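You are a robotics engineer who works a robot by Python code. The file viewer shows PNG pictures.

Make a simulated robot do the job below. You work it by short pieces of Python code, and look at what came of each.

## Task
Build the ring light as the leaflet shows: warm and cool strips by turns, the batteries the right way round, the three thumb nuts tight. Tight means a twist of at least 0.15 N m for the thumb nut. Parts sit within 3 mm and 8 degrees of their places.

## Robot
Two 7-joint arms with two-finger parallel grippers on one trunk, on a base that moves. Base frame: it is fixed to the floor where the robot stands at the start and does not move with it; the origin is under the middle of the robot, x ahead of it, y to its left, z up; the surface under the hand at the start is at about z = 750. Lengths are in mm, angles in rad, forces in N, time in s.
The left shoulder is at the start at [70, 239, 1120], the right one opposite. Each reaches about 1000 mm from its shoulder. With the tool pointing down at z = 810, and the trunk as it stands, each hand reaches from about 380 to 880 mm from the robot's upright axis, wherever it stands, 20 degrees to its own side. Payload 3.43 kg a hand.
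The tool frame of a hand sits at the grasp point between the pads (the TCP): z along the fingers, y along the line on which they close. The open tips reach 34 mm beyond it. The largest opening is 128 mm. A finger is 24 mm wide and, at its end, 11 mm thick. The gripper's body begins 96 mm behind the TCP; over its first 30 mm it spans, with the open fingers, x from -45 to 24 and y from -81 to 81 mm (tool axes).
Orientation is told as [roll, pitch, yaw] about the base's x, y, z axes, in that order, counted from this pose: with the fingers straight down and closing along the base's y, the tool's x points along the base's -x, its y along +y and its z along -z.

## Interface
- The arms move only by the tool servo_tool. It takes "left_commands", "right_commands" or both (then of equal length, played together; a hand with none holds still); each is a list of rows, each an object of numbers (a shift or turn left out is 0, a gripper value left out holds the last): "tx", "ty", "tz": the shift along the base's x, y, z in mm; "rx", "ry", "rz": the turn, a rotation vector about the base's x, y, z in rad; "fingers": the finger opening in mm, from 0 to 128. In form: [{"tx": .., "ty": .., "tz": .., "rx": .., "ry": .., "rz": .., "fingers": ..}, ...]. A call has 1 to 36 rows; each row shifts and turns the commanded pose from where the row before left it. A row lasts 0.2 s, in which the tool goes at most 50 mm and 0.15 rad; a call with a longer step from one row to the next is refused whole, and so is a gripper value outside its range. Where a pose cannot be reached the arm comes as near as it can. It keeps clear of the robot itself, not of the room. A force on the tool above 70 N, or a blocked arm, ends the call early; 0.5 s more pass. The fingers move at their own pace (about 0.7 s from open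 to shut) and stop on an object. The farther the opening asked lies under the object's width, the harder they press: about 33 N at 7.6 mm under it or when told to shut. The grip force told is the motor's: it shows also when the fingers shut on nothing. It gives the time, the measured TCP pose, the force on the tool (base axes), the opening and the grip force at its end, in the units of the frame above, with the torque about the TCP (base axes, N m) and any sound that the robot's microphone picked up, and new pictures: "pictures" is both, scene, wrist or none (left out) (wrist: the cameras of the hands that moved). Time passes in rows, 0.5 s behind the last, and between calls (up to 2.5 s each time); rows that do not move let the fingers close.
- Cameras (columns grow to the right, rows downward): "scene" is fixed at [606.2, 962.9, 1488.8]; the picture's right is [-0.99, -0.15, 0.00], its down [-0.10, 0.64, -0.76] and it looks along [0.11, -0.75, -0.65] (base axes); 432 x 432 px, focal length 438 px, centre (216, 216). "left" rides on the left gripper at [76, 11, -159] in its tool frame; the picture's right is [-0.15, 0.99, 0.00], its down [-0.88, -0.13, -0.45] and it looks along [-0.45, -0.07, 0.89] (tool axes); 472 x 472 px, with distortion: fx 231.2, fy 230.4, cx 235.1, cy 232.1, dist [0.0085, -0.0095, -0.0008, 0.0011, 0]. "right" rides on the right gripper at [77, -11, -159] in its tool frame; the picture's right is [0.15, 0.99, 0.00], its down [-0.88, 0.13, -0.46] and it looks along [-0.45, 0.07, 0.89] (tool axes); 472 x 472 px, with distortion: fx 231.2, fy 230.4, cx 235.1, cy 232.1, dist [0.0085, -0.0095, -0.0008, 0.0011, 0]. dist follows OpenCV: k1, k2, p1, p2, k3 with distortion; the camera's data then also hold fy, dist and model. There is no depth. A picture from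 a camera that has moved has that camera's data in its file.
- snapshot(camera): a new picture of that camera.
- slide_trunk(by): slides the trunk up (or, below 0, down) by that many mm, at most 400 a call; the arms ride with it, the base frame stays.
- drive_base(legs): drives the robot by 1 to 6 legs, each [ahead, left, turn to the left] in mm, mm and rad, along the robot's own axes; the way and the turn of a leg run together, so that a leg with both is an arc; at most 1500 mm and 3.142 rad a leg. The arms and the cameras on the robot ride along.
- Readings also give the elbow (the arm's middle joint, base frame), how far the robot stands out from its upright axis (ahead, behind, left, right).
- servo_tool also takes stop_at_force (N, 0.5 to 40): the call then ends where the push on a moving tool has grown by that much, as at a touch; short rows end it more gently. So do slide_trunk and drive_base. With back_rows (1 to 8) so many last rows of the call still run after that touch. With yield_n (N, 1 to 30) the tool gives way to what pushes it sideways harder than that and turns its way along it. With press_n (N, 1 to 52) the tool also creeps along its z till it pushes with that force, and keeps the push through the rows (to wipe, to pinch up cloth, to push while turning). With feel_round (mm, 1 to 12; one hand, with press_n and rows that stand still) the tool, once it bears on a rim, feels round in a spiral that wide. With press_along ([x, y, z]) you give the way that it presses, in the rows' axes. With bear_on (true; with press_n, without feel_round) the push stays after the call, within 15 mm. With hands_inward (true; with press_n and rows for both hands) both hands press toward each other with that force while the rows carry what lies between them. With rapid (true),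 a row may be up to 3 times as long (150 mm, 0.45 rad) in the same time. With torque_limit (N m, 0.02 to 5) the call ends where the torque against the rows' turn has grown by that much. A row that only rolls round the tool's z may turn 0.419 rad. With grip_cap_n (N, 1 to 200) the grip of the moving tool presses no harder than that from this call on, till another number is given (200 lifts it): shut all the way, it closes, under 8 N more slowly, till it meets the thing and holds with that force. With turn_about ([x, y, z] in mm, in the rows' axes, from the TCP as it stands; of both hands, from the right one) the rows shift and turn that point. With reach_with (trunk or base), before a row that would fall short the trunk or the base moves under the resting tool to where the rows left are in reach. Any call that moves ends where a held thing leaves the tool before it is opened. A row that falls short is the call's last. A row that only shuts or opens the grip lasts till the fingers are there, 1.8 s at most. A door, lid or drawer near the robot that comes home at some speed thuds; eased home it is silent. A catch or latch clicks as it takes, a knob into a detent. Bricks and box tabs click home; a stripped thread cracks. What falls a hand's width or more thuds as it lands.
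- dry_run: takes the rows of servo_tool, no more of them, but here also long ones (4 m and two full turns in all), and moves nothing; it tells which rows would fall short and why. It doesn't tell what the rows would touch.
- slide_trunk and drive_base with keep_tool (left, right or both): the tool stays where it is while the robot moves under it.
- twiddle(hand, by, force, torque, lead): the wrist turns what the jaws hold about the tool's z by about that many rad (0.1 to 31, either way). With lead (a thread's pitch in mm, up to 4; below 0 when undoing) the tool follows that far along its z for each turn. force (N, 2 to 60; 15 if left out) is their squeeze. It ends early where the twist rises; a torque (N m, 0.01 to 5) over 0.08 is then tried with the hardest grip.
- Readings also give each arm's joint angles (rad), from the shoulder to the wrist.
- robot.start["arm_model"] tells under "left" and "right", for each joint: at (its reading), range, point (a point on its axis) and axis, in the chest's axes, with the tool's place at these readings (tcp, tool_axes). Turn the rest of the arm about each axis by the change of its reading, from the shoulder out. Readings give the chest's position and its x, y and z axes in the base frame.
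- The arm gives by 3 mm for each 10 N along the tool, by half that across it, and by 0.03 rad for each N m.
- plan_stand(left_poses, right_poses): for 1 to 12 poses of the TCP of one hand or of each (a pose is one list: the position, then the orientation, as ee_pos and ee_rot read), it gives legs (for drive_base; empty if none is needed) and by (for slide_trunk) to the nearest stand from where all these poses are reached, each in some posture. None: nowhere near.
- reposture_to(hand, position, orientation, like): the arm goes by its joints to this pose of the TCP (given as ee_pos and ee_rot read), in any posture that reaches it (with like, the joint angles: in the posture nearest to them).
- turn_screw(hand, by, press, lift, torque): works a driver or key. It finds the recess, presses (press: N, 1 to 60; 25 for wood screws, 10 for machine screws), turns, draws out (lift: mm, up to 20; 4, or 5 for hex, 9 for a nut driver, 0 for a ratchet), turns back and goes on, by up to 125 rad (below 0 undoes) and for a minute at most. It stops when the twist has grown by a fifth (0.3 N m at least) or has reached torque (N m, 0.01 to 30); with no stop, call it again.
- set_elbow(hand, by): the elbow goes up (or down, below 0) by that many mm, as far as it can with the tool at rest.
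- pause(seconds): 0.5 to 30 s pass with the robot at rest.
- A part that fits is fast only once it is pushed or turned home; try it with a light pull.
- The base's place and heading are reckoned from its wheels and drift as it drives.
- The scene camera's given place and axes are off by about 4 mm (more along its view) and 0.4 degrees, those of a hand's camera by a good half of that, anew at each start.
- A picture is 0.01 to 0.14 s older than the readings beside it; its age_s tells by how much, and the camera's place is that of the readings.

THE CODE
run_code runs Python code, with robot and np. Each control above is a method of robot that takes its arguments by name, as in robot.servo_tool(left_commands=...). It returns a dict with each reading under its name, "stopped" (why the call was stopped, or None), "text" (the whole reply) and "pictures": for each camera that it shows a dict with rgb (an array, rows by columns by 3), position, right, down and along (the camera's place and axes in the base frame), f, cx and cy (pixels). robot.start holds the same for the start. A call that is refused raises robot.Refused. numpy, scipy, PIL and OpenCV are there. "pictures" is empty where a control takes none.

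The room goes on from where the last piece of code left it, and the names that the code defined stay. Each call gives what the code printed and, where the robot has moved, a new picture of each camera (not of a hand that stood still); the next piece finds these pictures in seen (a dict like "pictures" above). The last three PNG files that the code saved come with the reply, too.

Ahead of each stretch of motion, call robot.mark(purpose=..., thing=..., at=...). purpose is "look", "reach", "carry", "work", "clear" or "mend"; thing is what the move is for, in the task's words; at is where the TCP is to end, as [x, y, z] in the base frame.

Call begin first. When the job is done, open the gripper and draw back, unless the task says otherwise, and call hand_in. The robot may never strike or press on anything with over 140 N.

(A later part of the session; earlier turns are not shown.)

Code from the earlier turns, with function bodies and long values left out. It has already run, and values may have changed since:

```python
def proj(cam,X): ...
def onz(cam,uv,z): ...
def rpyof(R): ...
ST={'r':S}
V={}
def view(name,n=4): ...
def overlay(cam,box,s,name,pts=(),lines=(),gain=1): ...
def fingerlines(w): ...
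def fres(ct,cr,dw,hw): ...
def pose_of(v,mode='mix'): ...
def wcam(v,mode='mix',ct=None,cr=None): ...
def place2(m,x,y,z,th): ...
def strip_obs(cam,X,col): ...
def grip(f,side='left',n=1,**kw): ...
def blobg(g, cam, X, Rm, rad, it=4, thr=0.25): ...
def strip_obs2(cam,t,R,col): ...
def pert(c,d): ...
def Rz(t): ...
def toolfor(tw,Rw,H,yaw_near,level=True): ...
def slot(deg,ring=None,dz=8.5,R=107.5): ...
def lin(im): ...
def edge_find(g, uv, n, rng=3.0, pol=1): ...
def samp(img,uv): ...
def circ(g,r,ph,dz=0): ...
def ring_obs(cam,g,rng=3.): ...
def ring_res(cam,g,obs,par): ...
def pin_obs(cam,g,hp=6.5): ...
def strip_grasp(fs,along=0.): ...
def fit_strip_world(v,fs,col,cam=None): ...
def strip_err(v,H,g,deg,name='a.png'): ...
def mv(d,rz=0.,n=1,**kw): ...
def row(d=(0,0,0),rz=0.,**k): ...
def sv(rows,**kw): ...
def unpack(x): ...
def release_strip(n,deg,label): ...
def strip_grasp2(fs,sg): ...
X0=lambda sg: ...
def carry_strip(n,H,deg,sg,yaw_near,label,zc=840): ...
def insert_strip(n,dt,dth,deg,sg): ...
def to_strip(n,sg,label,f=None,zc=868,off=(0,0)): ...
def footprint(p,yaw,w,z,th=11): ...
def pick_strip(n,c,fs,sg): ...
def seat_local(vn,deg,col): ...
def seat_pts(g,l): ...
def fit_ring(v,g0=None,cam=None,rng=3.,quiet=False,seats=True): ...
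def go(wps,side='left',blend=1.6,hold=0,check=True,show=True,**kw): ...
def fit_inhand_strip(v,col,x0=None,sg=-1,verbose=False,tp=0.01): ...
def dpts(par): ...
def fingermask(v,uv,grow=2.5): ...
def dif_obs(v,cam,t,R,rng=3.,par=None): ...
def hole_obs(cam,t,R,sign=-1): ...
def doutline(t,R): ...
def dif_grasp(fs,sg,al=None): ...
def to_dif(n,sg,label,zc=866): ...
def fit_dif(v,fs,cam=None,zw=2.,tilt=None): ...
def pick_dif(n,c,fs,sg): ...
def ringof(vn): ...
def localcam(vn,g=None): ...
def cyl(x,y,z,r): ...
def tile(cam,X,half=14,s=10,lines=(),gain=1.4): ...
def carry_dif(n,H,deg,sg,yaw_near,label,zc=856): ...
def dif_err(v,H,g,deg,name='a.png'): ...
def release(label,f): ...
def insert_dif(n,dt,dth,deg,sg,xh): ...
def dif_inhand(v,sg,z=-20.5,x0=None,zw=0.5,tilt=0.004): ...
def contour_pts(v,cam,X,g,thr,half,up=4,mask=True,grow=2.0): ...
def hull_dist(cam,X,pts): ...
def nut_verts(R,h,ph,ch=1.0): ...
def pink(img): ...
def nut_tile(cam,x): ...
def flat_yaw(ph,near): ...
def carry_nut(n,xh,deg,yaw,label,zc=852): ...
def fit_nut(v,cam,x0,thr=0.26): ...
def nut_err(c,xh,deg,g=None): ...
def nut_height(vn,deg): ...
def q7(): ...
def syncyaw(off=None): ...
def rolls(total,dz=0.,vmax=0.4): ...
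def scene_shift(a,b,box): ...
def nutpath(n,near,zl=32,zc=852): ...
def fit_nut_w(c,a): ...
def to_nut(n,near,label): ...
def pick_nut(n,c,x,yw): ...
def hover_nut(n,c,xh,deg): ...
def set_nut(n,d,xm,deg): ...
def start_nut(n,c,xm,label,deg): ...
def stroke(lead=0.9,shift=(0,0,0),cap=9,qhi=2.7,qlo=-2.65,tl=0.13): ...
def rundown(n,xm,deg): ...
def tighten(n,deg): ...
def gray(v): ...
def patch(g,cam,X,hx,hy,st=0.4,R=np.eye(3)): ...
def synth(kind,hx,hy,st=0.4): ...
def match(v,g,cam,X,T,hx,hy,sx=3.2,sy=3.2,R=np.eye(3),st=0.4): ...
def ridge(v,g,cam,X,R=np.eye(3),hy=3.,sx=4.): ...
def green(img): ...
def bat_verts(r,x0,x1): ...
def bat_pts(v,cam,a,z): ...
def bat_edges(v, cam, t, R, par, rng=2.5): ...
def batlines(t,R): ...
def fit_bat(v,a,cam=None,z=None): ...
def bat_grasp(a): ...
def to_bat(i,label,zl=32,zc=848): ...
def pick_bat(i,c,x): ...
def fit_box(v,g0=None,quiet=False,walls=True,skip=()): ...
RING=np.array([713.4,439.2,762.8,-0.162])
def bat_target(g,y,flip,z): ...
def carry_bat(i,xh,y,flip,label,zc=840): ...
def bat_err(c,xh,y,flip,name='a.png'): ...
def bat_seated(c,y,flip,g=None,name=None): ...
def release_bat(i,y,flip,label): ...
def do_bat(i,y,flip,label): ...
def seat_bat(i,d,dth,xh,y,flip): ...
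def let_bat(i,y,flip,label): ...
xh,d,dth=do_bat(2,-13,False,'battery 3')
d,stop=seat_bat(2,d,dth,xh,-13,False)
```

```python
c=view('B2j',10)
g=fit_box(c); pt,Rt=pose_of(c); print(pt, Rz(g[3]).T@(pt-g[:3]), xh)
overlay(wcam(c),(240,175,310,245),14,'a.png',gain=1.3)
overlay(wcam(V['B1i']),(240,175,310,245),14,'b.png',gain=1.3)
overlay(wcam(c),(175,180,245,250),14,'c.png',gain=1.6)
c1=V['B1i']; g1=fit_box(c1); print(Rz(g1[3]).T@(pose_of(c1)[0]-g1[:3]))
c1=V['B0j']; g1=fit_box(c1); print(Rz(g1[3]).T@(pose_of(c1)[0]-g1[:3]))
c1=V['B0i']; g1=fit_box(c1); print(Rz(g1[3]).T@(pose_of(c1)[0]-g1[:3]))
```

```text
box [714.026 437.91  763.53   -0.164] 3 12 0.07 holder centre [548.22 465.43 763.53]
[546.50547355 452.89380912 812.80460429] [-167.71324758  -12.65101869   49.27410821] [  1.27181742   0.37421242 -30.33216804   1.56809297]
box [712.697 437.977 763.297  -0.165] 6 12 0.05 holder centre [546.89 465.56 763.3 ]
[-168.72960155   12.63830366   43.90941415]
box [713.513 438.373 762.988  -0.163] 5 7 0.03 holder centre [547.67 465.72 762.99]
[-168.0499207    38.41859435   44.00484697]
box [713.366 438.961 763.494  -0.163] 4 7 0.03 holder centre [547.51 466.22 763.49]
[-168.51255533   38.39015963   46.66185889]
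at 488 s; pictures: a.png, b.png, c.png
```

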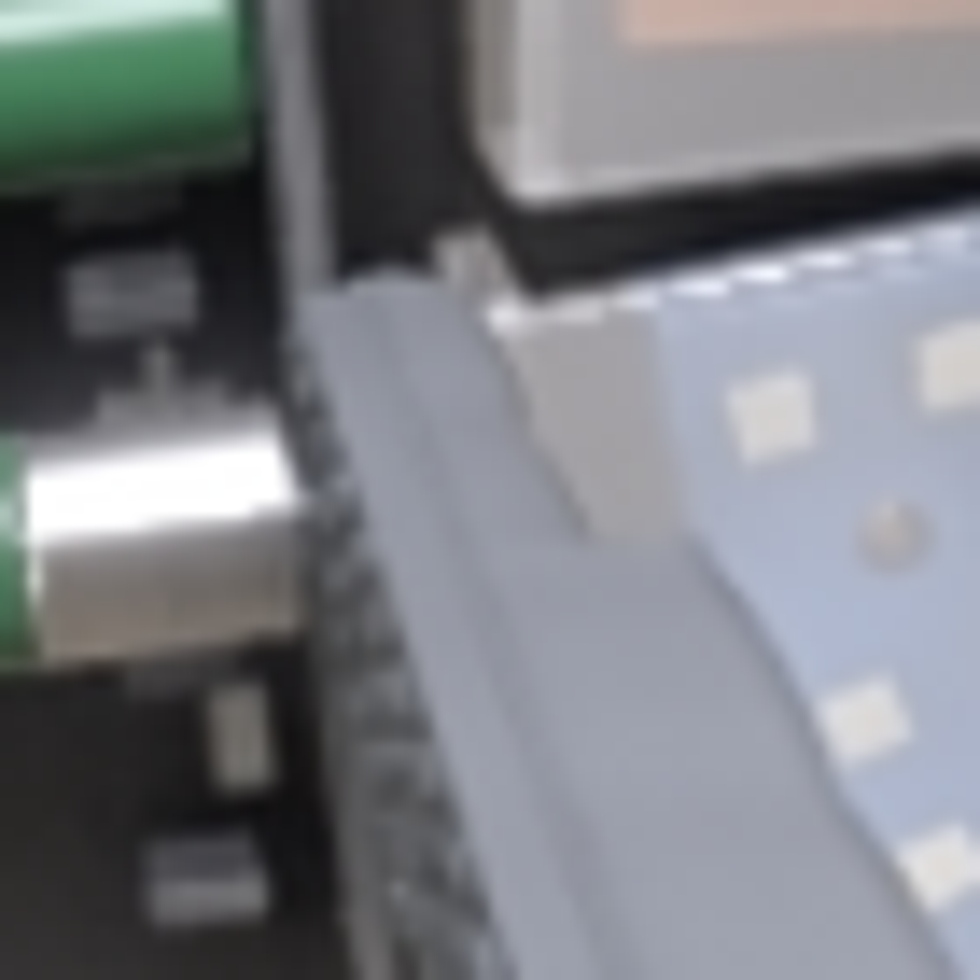

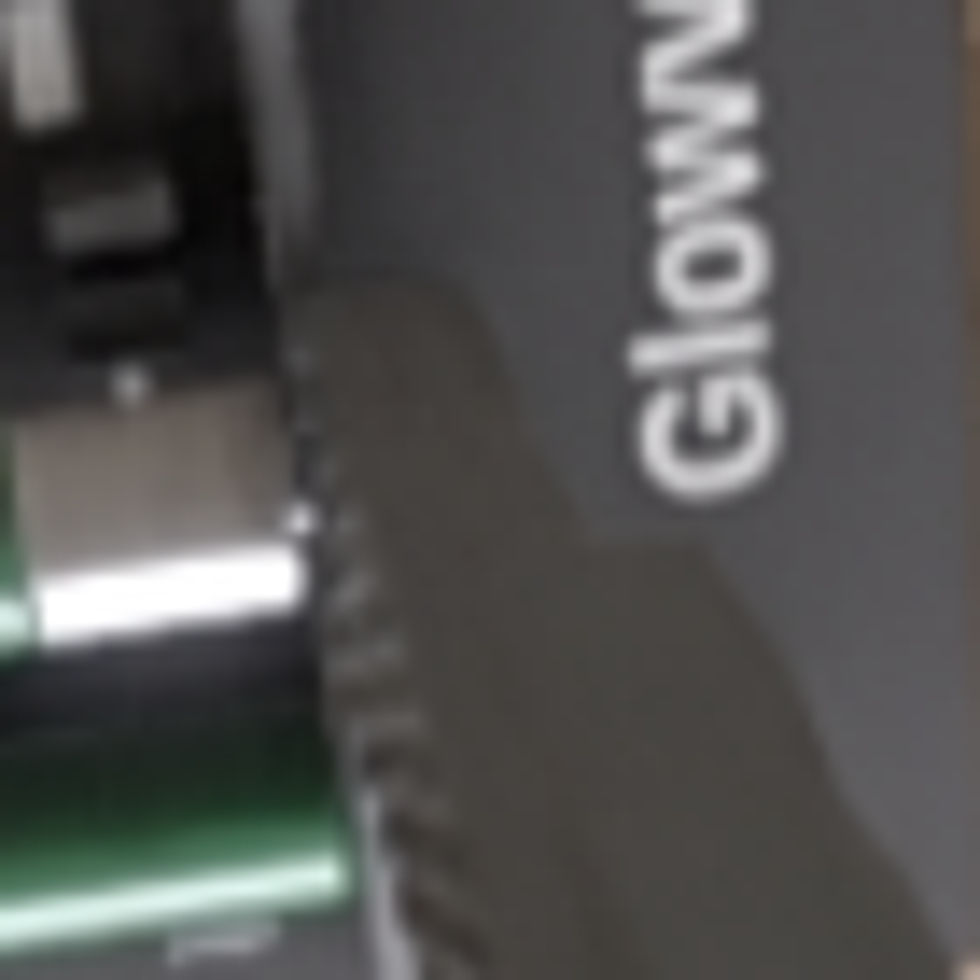

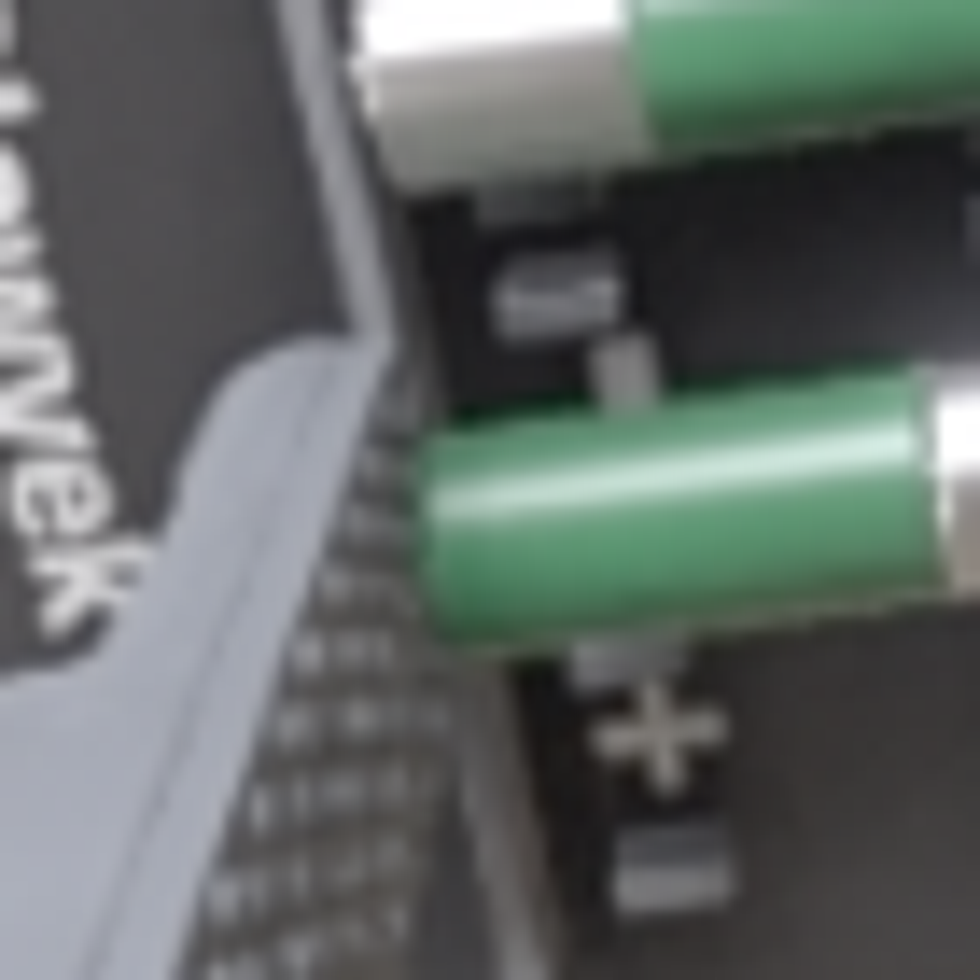

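```python
c=V['B2j']; g=fit_box(c); cam=wcam(c); R=Rz(g[3])
def loc(uv,z): 
    return R.T@(onz(cam,np.array(uv,float),g[2]+z)-g[:3])
import inspect; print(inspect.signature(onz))
for nm,uv,z in [('diff top corner',(240+488/14-0.5,175+318/14-0.5),15),('diff foot outer',(240+432/14-0.5,175+235/14-0.5),0),('diff foot inner',(240+490/14-0.5,175+230/14-0.5),0),('tip outer',(240+445/14-0.5,175+285/14-0.5),15.6),('tip inner',(240+298/14-0.5,175+295/14-0.5),15.6),('other diff top',(240+515/14-0.5,175+205/14-0.5),15),('other diff foot',(240+468/14-0.5,175+140/14-0.5),0)]:
    print(nm,np.round(loc(uv,z),1))
print(ST['r']['text'][:1500])
```

```text
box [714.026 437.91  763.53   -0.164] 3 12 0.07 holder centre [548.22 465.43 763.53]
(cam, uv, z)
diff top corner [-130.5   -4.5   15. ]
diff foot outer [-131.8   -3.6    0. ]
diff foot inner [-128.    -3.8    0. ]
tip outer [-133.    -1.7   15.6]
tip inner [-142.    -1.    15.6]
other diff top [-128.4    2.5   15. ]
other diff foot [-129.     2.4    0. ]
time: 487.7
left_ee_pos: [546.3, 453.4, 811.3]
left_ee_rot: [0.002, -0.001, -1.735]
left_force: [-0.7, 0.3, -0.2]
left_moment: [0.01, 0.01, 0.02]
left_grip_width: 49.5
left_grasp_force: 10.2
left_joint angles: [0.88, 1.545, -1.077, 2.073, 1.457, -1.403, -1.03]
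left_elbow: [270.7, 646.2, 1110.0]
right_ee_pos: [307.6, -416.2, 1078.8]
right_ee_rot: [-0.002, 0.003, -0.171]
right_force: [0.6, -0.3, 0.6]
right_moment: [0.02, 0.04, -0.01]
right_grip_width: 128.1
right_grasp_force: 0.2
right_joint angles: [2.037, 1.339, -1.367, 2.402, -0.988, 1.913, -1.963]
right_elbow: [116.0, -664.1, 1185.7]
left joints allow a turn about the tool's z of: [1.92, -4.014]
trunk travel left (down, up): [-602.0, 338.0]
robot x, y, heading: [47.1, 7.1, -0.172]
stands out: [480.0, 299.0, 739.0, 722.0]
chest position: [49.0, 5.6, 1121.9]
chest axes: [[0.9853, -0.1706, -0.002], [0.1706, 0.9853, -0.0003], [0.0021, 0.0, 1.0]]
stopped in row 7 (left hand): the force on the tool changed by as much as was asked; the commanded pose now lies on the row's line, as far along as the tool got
at 488 s; pictures: none, as the robot has not moved
```

```python
let_bat(2,-13,False,'battery 3')
```

```text
t 488.2 stop None pos [546.3, 453.2, 811.8] rot [0.0, -0.001, -1.735] F [-0.9, 0.1, 1.1] M [0.03, -0.02, -0.02] w 54.1 gf 0.1
   q [0.88, 1.545, -1.077, 2.073, 1.459, -1.405, -1.03] chest [49.1, 5.5, 1121.9] base [47.0, 7.1, -0.172]
    left_mean force : [-0.64, -0.03, 0.54]
    right_mean force : [-0.32, 0.0, 0.2]
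    left joints allow a turn about the tool's z of : [1.92, -4.014]
bat [546.302 453.261  -0.169] [14, 14, 0, 7, 7] 0.58
slot -13 off (along, across, angle) [-0.35  0.68] -0.004
at 488 s; pictures: scene, left, a.png
```

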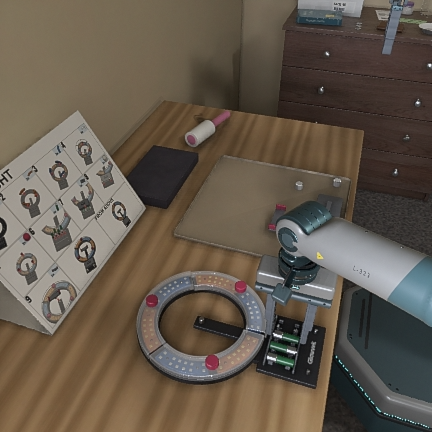

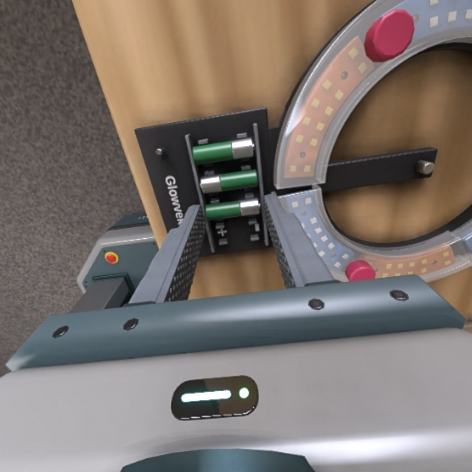

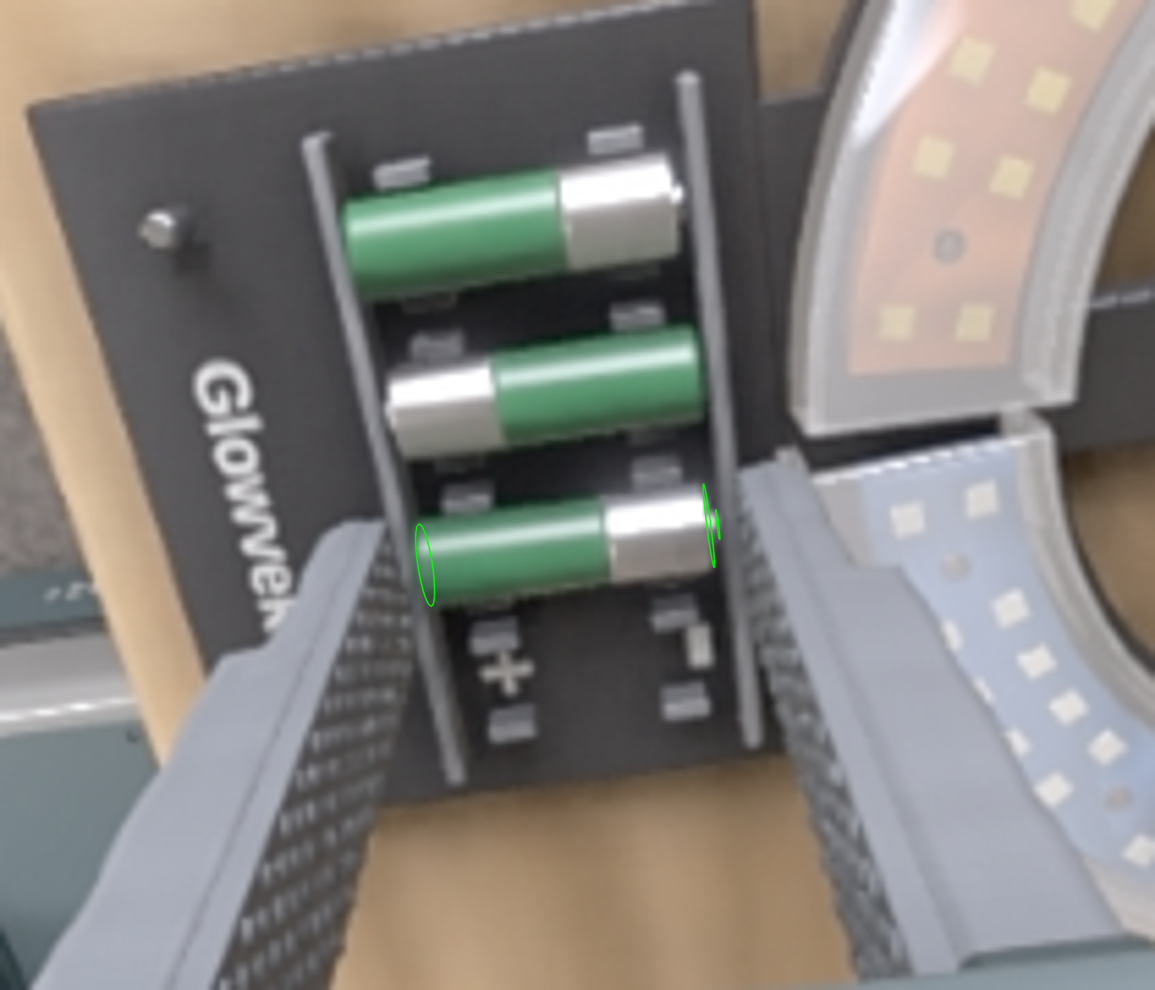

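```python
RING=np.array([713.7,438.6,762.9,-0.164])
xh,d,dth=do_bat(3,-39,True,'battery 4')
```

```text
t 490.9 stop None pos [471.1, 145.3, 812.0] rot [0.001, 0.0, -1.74] F [0.1, 0.2, -0.4] M [-0.04, -0.02, -0.01] w 59.4 gf 0.0
   q [1.1, 0.848, -1.278, 2.456, 1.316, -1.761, -0.031] chest [49.8, 5.1, 1123.8] base [47.0, 7.1, -0.172]
    left joints allow a turn about the tool's z of : [2.967, -2.967]
   rows 12 err [-0.09  1.11  0.  ] [0.001  0.     0.0034]
bat [471.821 144.579  -0.184] [14, 14, 7, 7, 7] 0.32
descend [  0.25   0.07 -19.69] -0.0157
t 493.8 stop None pos [470.6, 144.3, 793.4] rot [-0.004, -0.002, -1.757] F [0.1, -0.9, 0.3] M [0.03, -0.01, -0.01] w 49.3 gf 9.9
   q [1.063, 0.85, -1.3, 2.438, 1.264, -1.738, -0.068] chest [49.8, 4.9, 1123.8] base [47.1, 7.1, -0.172]
    left_mean force : [-0.12, 0.07, 0.04]
    right_mean force : [0.21, 0.01, -0.06]
    left joints allow a turn about the tool's z of : [2.967, -3.142]
bat [-0.701  0.347  1.594] [14, 8, 0, 7, 0] 0.19
[541.5848918  428.25460645 801.33697133] 1.3835110037456448
t 500.3 stop None pos [542.4, 430.2, 814.5] rot [0.003, -0.001, 1.381] F [-0.7, -0.4, 0.3] M [0.0, 0.02, 0.0] w 49.3 gf 9.9
   q [0.857, 1.508, -1.038, 2.119, 1.442, -1.44, 2.161] chest [49.0, 6.1, 1124.0] base [47.1, 7.1, -0.172]
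    left joints allow a turn about the tool's z of : [5.061, -0.698]
   rows 32 err [ 0.82  1.95 -1.84] [ 0.003  -0.001  -0.0025]
bat [0.3   0.484 1.581] [14, 13, 0, 7, 0] 0.47
box [712.875 437.653 763.182  -0.167] 2 5 0.08 holder centre [547.13 465.56 763.18]
to seat [ -1.08  -3.23 -12.99] local [ -0.53  -3.36 -12.99] turn 0.012
at 500 s; pictures: scene, left, a.png
```

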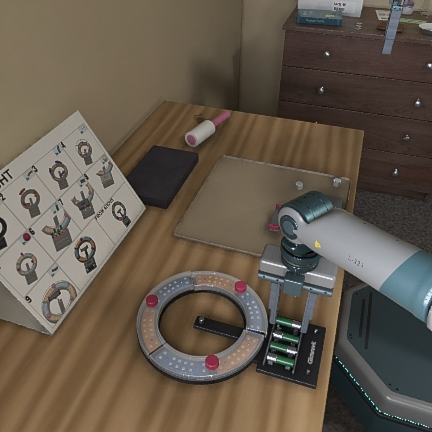

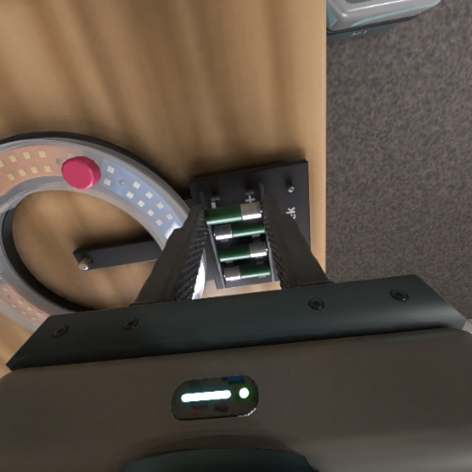

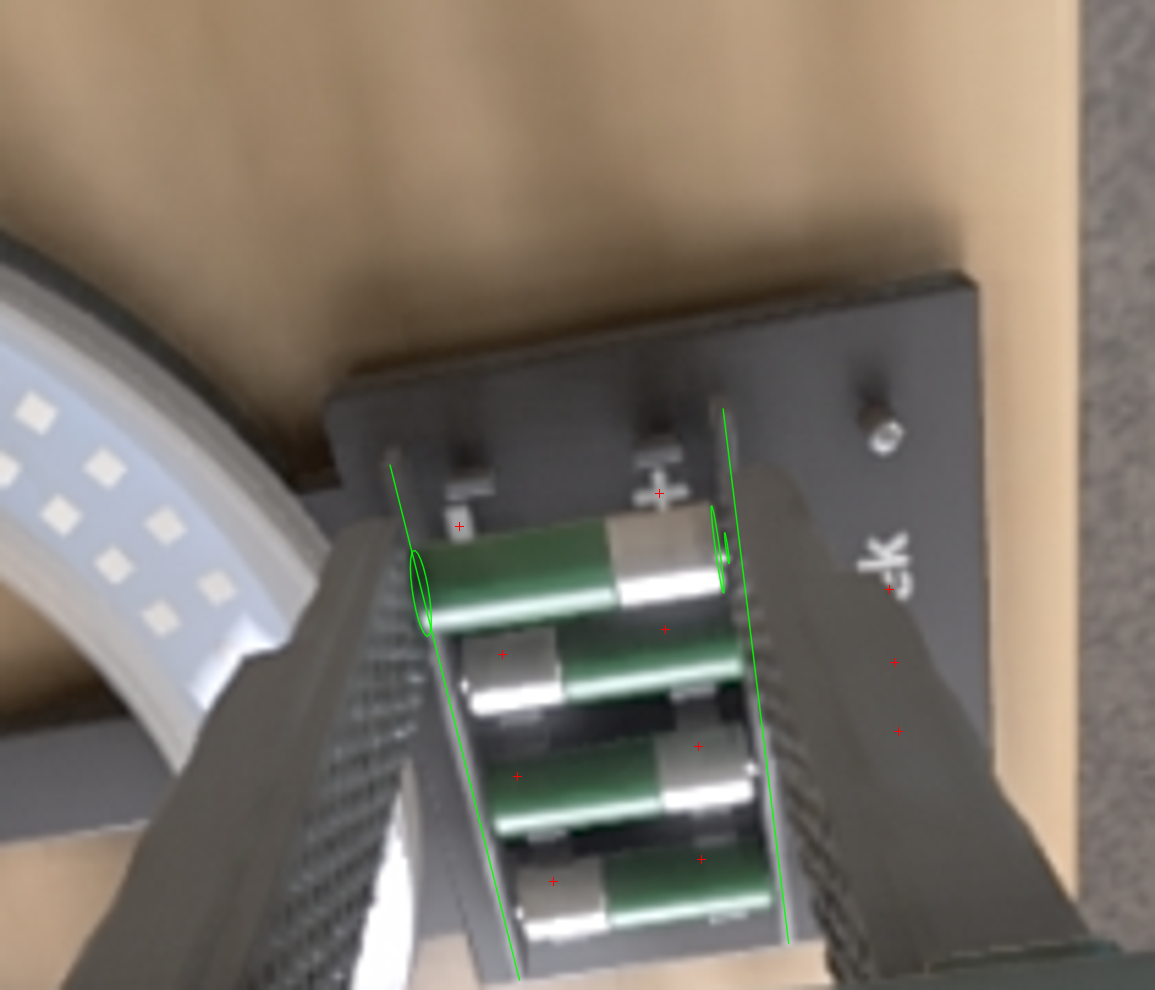

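```python
d,stop=seat_bat(3,d,dth*0.5,xh,-39,True)
if d[2]>-stop-1.3 and d[2]>-8.5: let_bat(3,-39,True,'battery 4')
```

```text
t 501.0 stop None pos [541.9, 426.6, 812.8] rot [0.004, -0.001, 1.391] F [-0.5, 0.3, -0.2] M [-0.02, 0.0, 0.01] w 49.3 gf 9.6
   q [0.855, 1.503, -1.038, 2.124, 1.436, -1.443, 2.18] chest [49.0, 6.0, 1124.0] base [47.1, 7.1, -0.172]
    left joints allow a turn about the tool's z of : [5.061, -0.698]
bat [0.341 0.471 1.581] [14, 13, 0, 7, 0] 0.51
box [712.809 438.746 762.9    -0.164] 0 5 0.02 holder centre [546.97 466.12 762.9 ]
to seat [ -0.08   0.86 -12.  ] local [ -0.22   0.84 -12.  ] turn 0.0052
t 502.8 stop stopped in row 6 (left hand): the force on the tool changed by as much as was asked; the commanded pose now lies on the row's line, as far along as the tool got pos [538.9, 428.2, 810.8] rot [0.004, -0.001, 1.391] F [-0.2, 0.2, -0.7] M [-0.01, -0.02, -0.06] w 49.3 gf 9.7
   q [0.848, 1.506, -1.04, 2.126, 1.433, -1.435, 2.18] chest [48.9, 6.0, 1123.9] base [47.1, 7.1, -0.172]
    left joints allow a turn about the tool's z of : [5.061, -0.698]
    stopped in row 6 (left hand) : the force on the tool changed by as much as was asked; the commanded pose now lies on the row's line, as far along as the tool got
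bat [0.336 0.447 1.58 ] [14, 13, 0, 7, 0] 0.48
box [713.7   438.6   762.9    -0.164] 0 0 0.0 holder centre [547.88 466.04 762.9 ]
to seat [ 3.   -0.05 -9.07] local [ 2.97  0.44 -9.07] turn 0.0062
expected -5.2
at 503 s; pictures: scene, left, a.png
```

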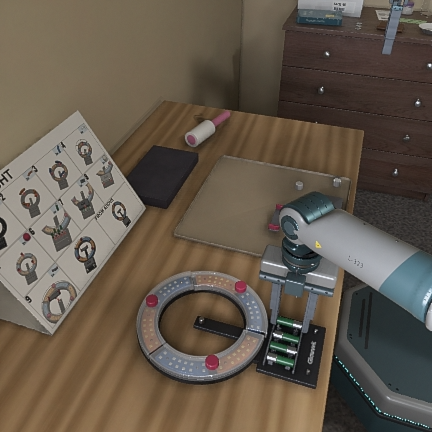

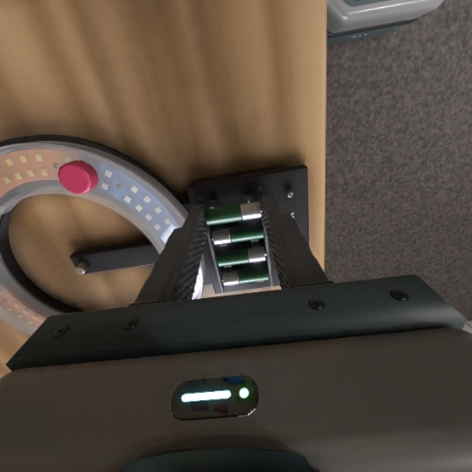

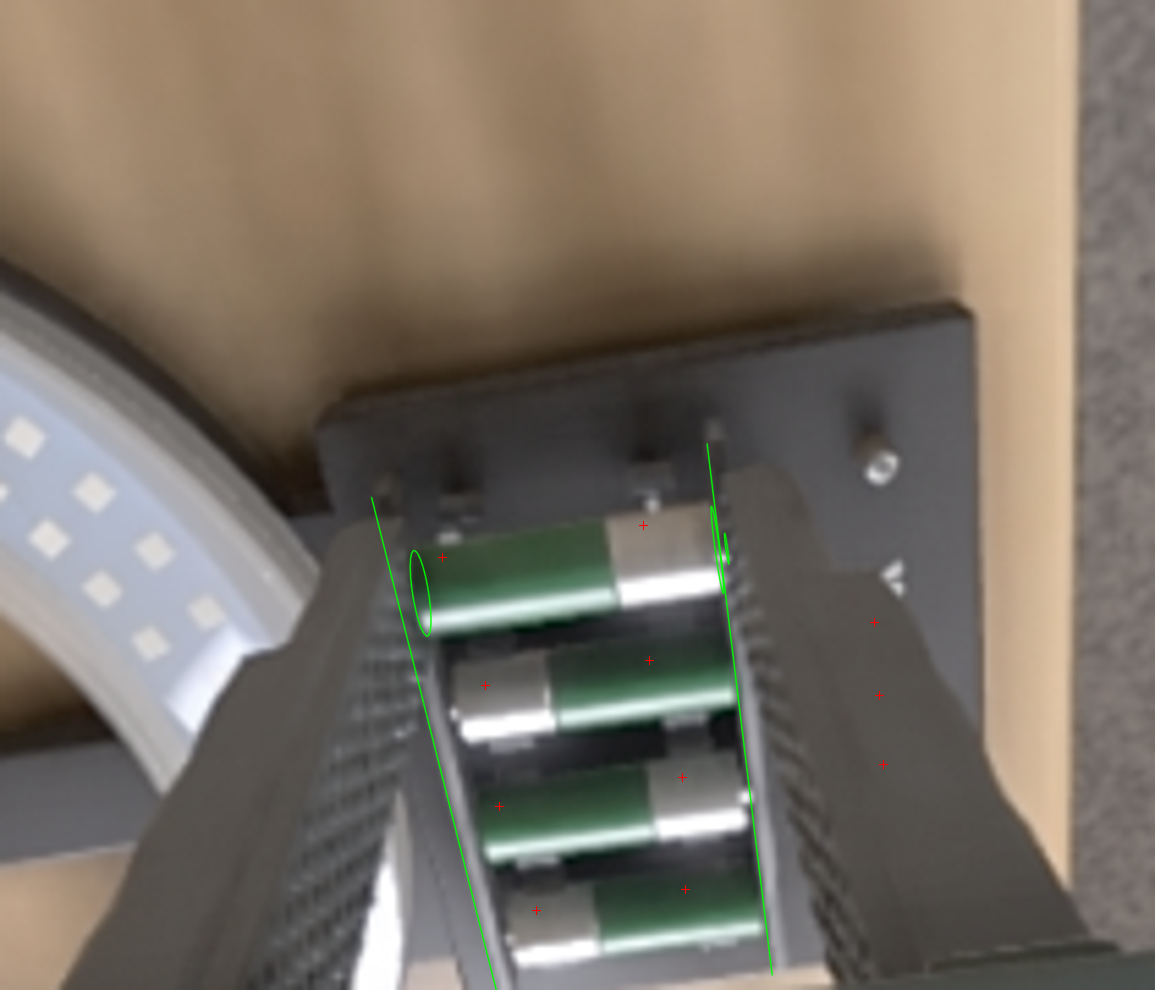

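```python
c=view('B3j',10); print(pose_of(c)[0])
keep=RING.copy()
for dx in (-1.0,-1.6,-2.2):
    RING=keep+np.array([dx,0,0,0]); d,dth,g=bat_err(c,xh,-39,True)
RING=keep
```

```text
[538.63230524 427.23179985 810.40371987]
bat [0.358 0.447 1.581] [14, 13, 0, 7, 0] 0.46
box [711.95  438.724 762.835  -0.164] 0 5 0.03 holder centre [546.12 466.12 762.83]
to seat [ 1.25  0.   -9.13] local [ 1.23  0.2  -9.13] turn 0.0052
bat [0.358 0.447 1.581] [14, 13, 0, 7, 0] 0.46
box [711.904 438.632 762.801  -0.164] 0 4 0.04 holder centre [546.08 466.05 762.8 ]
to seat [ 1.2  -0.06 -9.17] local [ 1.19  0.13 -9.17] turn 0.0051
bat [0.358 0.447 1.581] [14, 13, 0, 7, 0] 0.46
box [711.881 438.537 762.901  -0.164] 0 4 0.02 holder centre [546.04 465.9  762.9 ]
to seat [ 1.18 -0.21 -9.07] local [ 1.2  -0.02 -9.07] turn 0.0054
at 503 s; pictures: a.png
```

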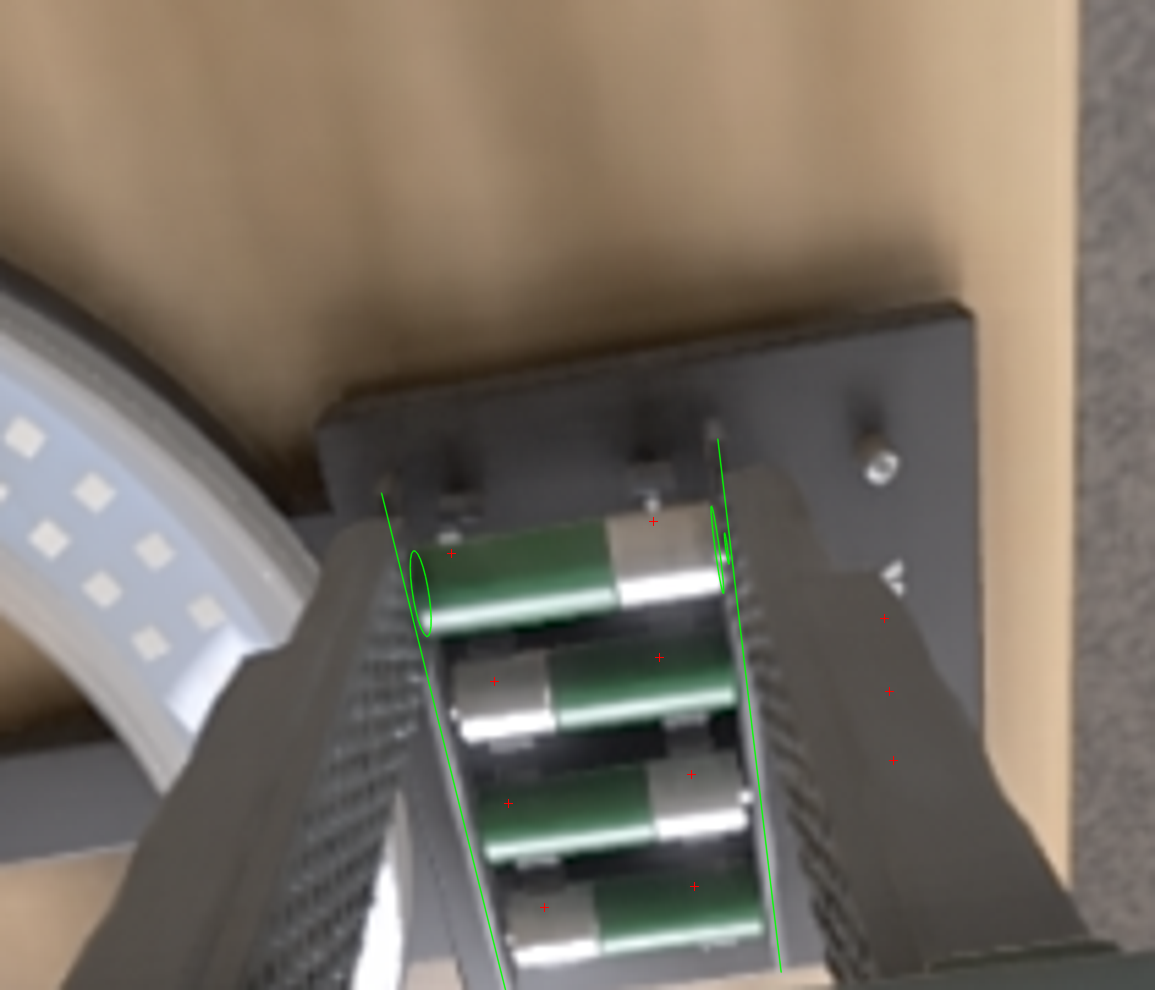

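```python
u=Rz(RING[3])@[1,0,0]
robot.mark(purpose='carry',thing='battery 4',at=[540.5,427.6,806.5])
r=sv([row(0.8*u+[0,0,0.2],0.004),row(0.1*u+[0,0,-0.8]),row([0,0,-1.3]),row([0,0,-1.4]),row([0,0,-1.4])],stop_at_force=4)
c=view('B3k',8); keep=RING.copy(); RING=keep+np.array([-1.2,0,0,0]); d,dth,g=bat_err(c,xh,-39,True)
if d[2]>-6.8: let_bat(3,-39,True,'battery 4')
RING=keep
```

```text
t 504.1 stop None pos [540.0, 427.4, 806.0] rot [0.004, 0.0, 1.399] F [-0.6, 1.0, 1.1] M [-0.03, -0.05, 0.02] w 49.3 gf 9.7
   q [0.843, 1.501, -1.044, 2.121, 1.426, -1.428, 2.187] chest [48.8, 6.0, 1124.0] base [47.1, 7.1, -0.172]
    left joints allow a turn about the tool's z of : [5.061, -0.698]
bat [0.329 0.461 1.576] [14, 13, 0, 7, 0] 0.43
box [712.054 438.673 763.022  -0.163] 0 6 0.03 holder centre [546.21 465.97 763.02]
to seat [ 0.52 -0.38 -5.56] local [ 0.57 -0.29 -5.56] turn 0.0026
t 504.6 stop None pos [539.8, 427.3, 805.9] rot [0.004, 0.0, 1.399] F [-0.4, -0.3, 2.7] M [-0.03, -0.08, -0.04] w 54.2 gf 0.1
   q [0.841, 1.503, -1.045, 2.121, 1.426, -1.426, 2.187] chest [48.6, 5.9, 1124.0] base [47.0, 7.1, -0.172]
    left_mean force : [-0.39, 0.14, 2.35]
    right_mean force : [-0.05, -0.14, -0.22]
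    left joints allow a turn about the tool's z of : [5.061, -0.698]
bat [538.768 428.558   2.985] [14, 14, 0, 7, 4] 0.33
slot -39 off (along, across, angle) [-0.85  0.76] 0.007
at 505 s; pictures: scene, left, a.png
```

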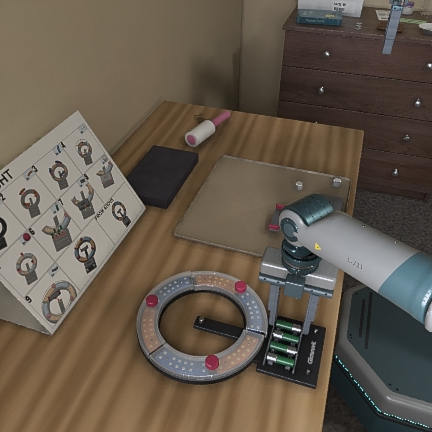

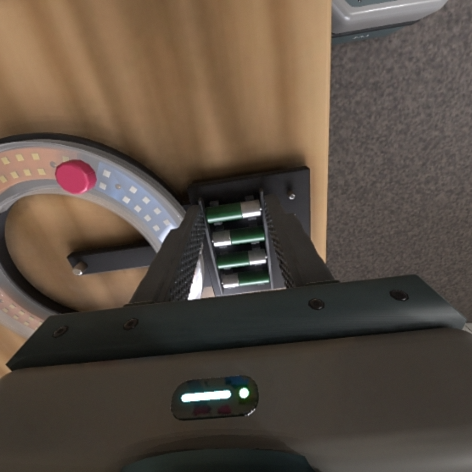

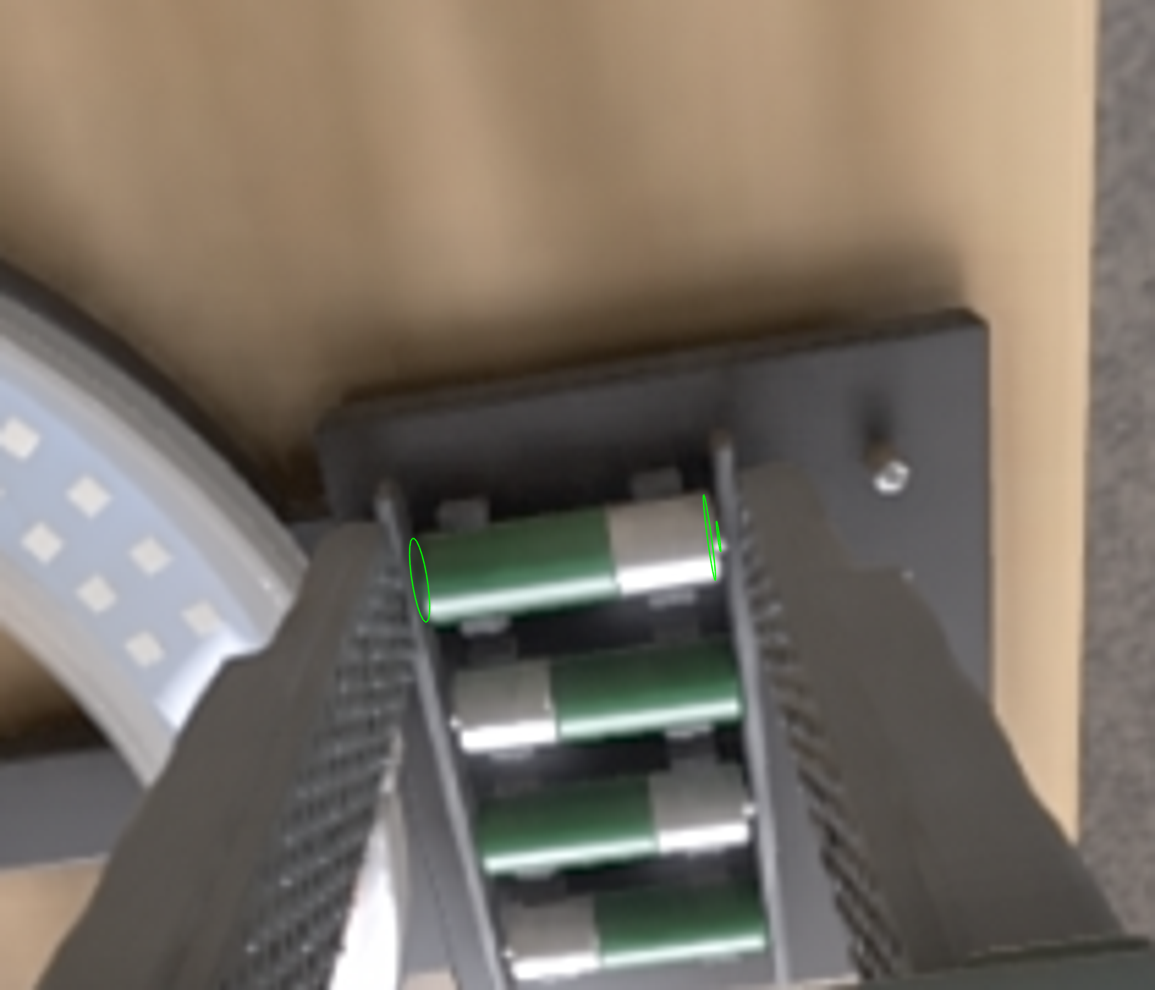

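```python
from PIL import Image, ImageDraw
names=['N3h','N2h','C1h','w1a','w1b','N1h','w1g','B3h','C2h']
ims=[]
for n in names:
    cam=wcam(V[n]); uv=proj(cam,np.array([455,42,775.]))
    print(n,np.round(pose_of(V[n])[0]),np.round(rpyof(pose_of(V[n])[1]),2),np.round(uv))
W=Image.new('RGB',(472*3,472*3))
for i,n in enumerate(names): W.paste(Image.fromarray(np.clip(V[n]['rgb'],0,255).astype(np.uint8)),(472*(i%3),472*(i//3)))
W.save('a.png')
```

```text
N3h [539.   0. 818.] [0.   0.   0.08] [280. 101.]
N2h [510.  41. 815.] [ 0.    0.   -0.07] [220. 147.]
C1h [489. -82. 811.] [ 0.    0.   -1.86] [116.  82.]
w1a [580. -73. 883.] [-0.01 -0.01 -1.72] [ 85. 118.]
w1b [573. -73. 826.] [ 0.   -0.   -1.71] [ 52. 117.]
N1h [547. 200. 814.] [-0.    0.   -1.05] [108. 303.]
w1g [573. -71. 789.] [-0.    0.01 -1.7 ] [ 17. 119.]
B3h [471. 145. 812.] [ 0.    0.   -1.74] [249. 296.]
C2h [528. 102. 809.] [ 0.01  0.   -1.92] [200. 288.]
at 505 s; pictures: a.png
```

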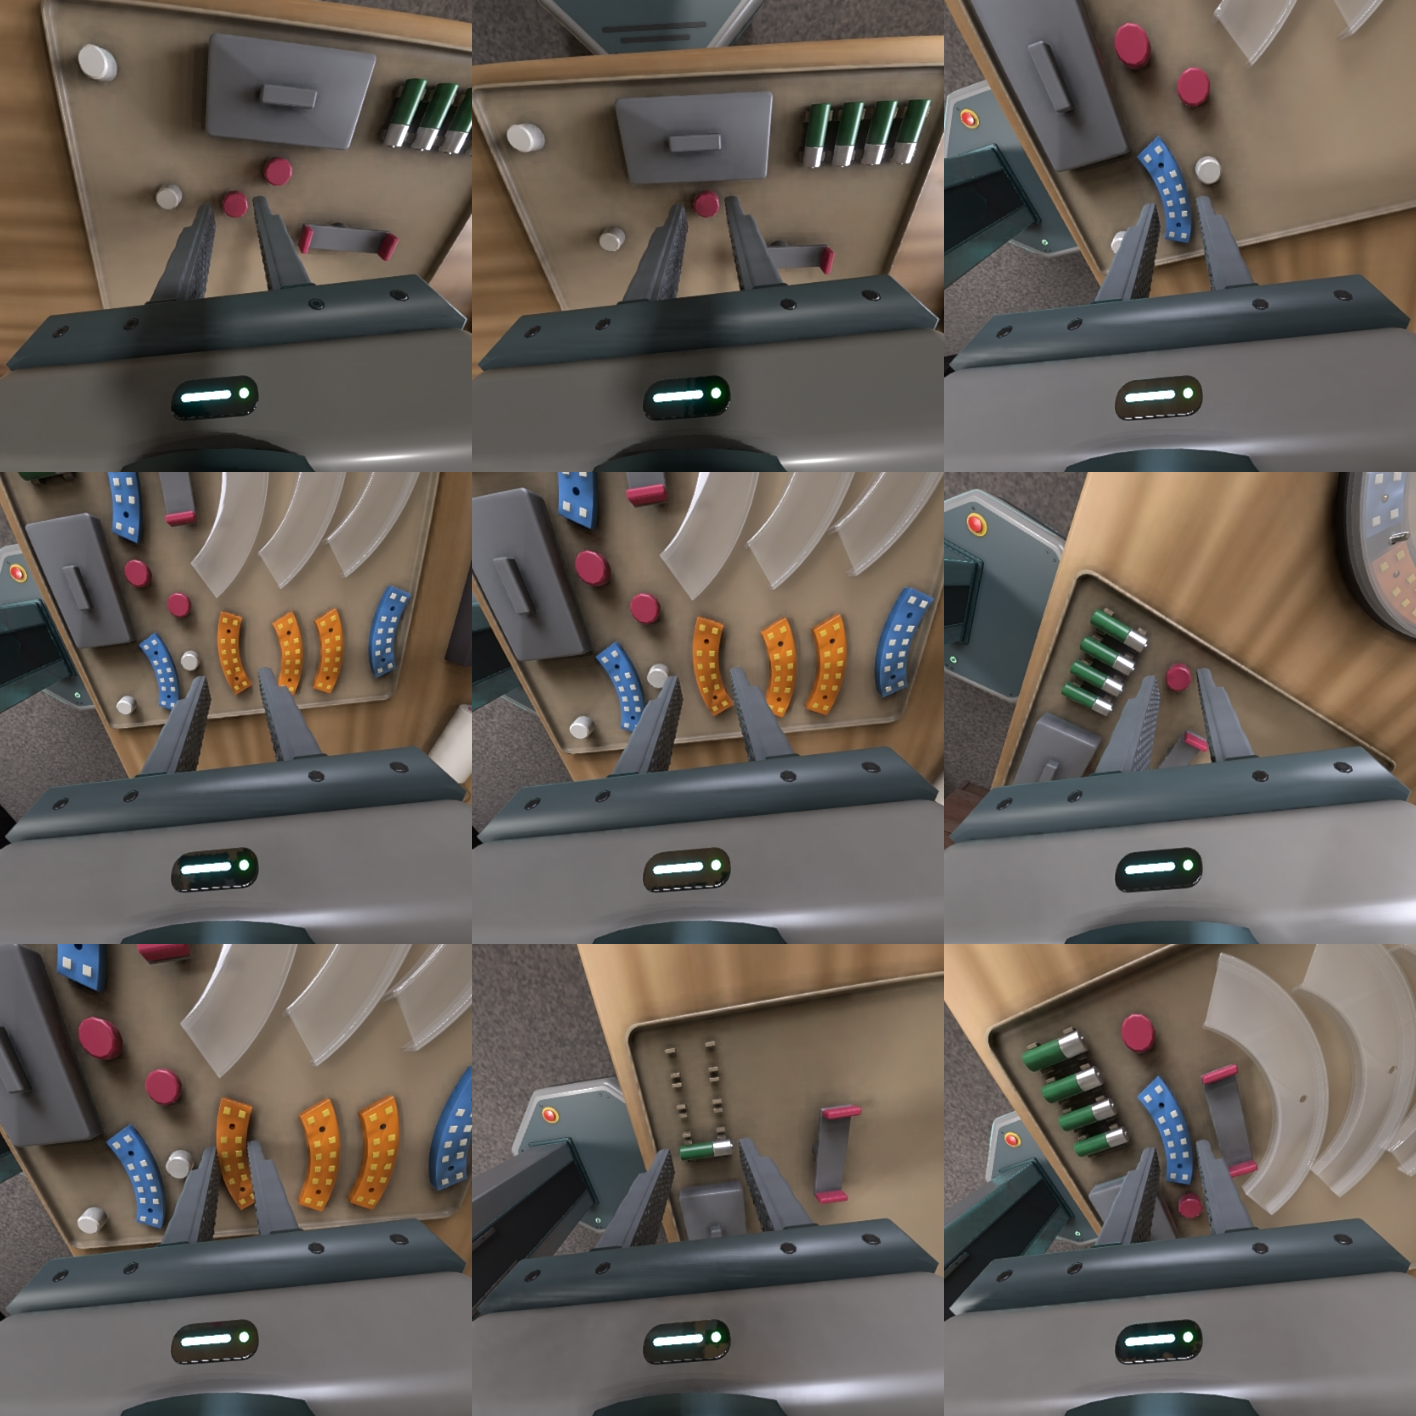

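```python
overlay(wcam(V['N3h']),(195,20,395,170),6,'a.png',gain=1.5)
overlay(wcam(V['N2h']),(125,70,325,210),6,'b.png',gain=1.5)
overlay(wcam(V['w1a']),(10,25,160,195),6,'c.png',gain=1.5);
```

```text
at 505 s; pictures: a.png, b.png, c.png
```

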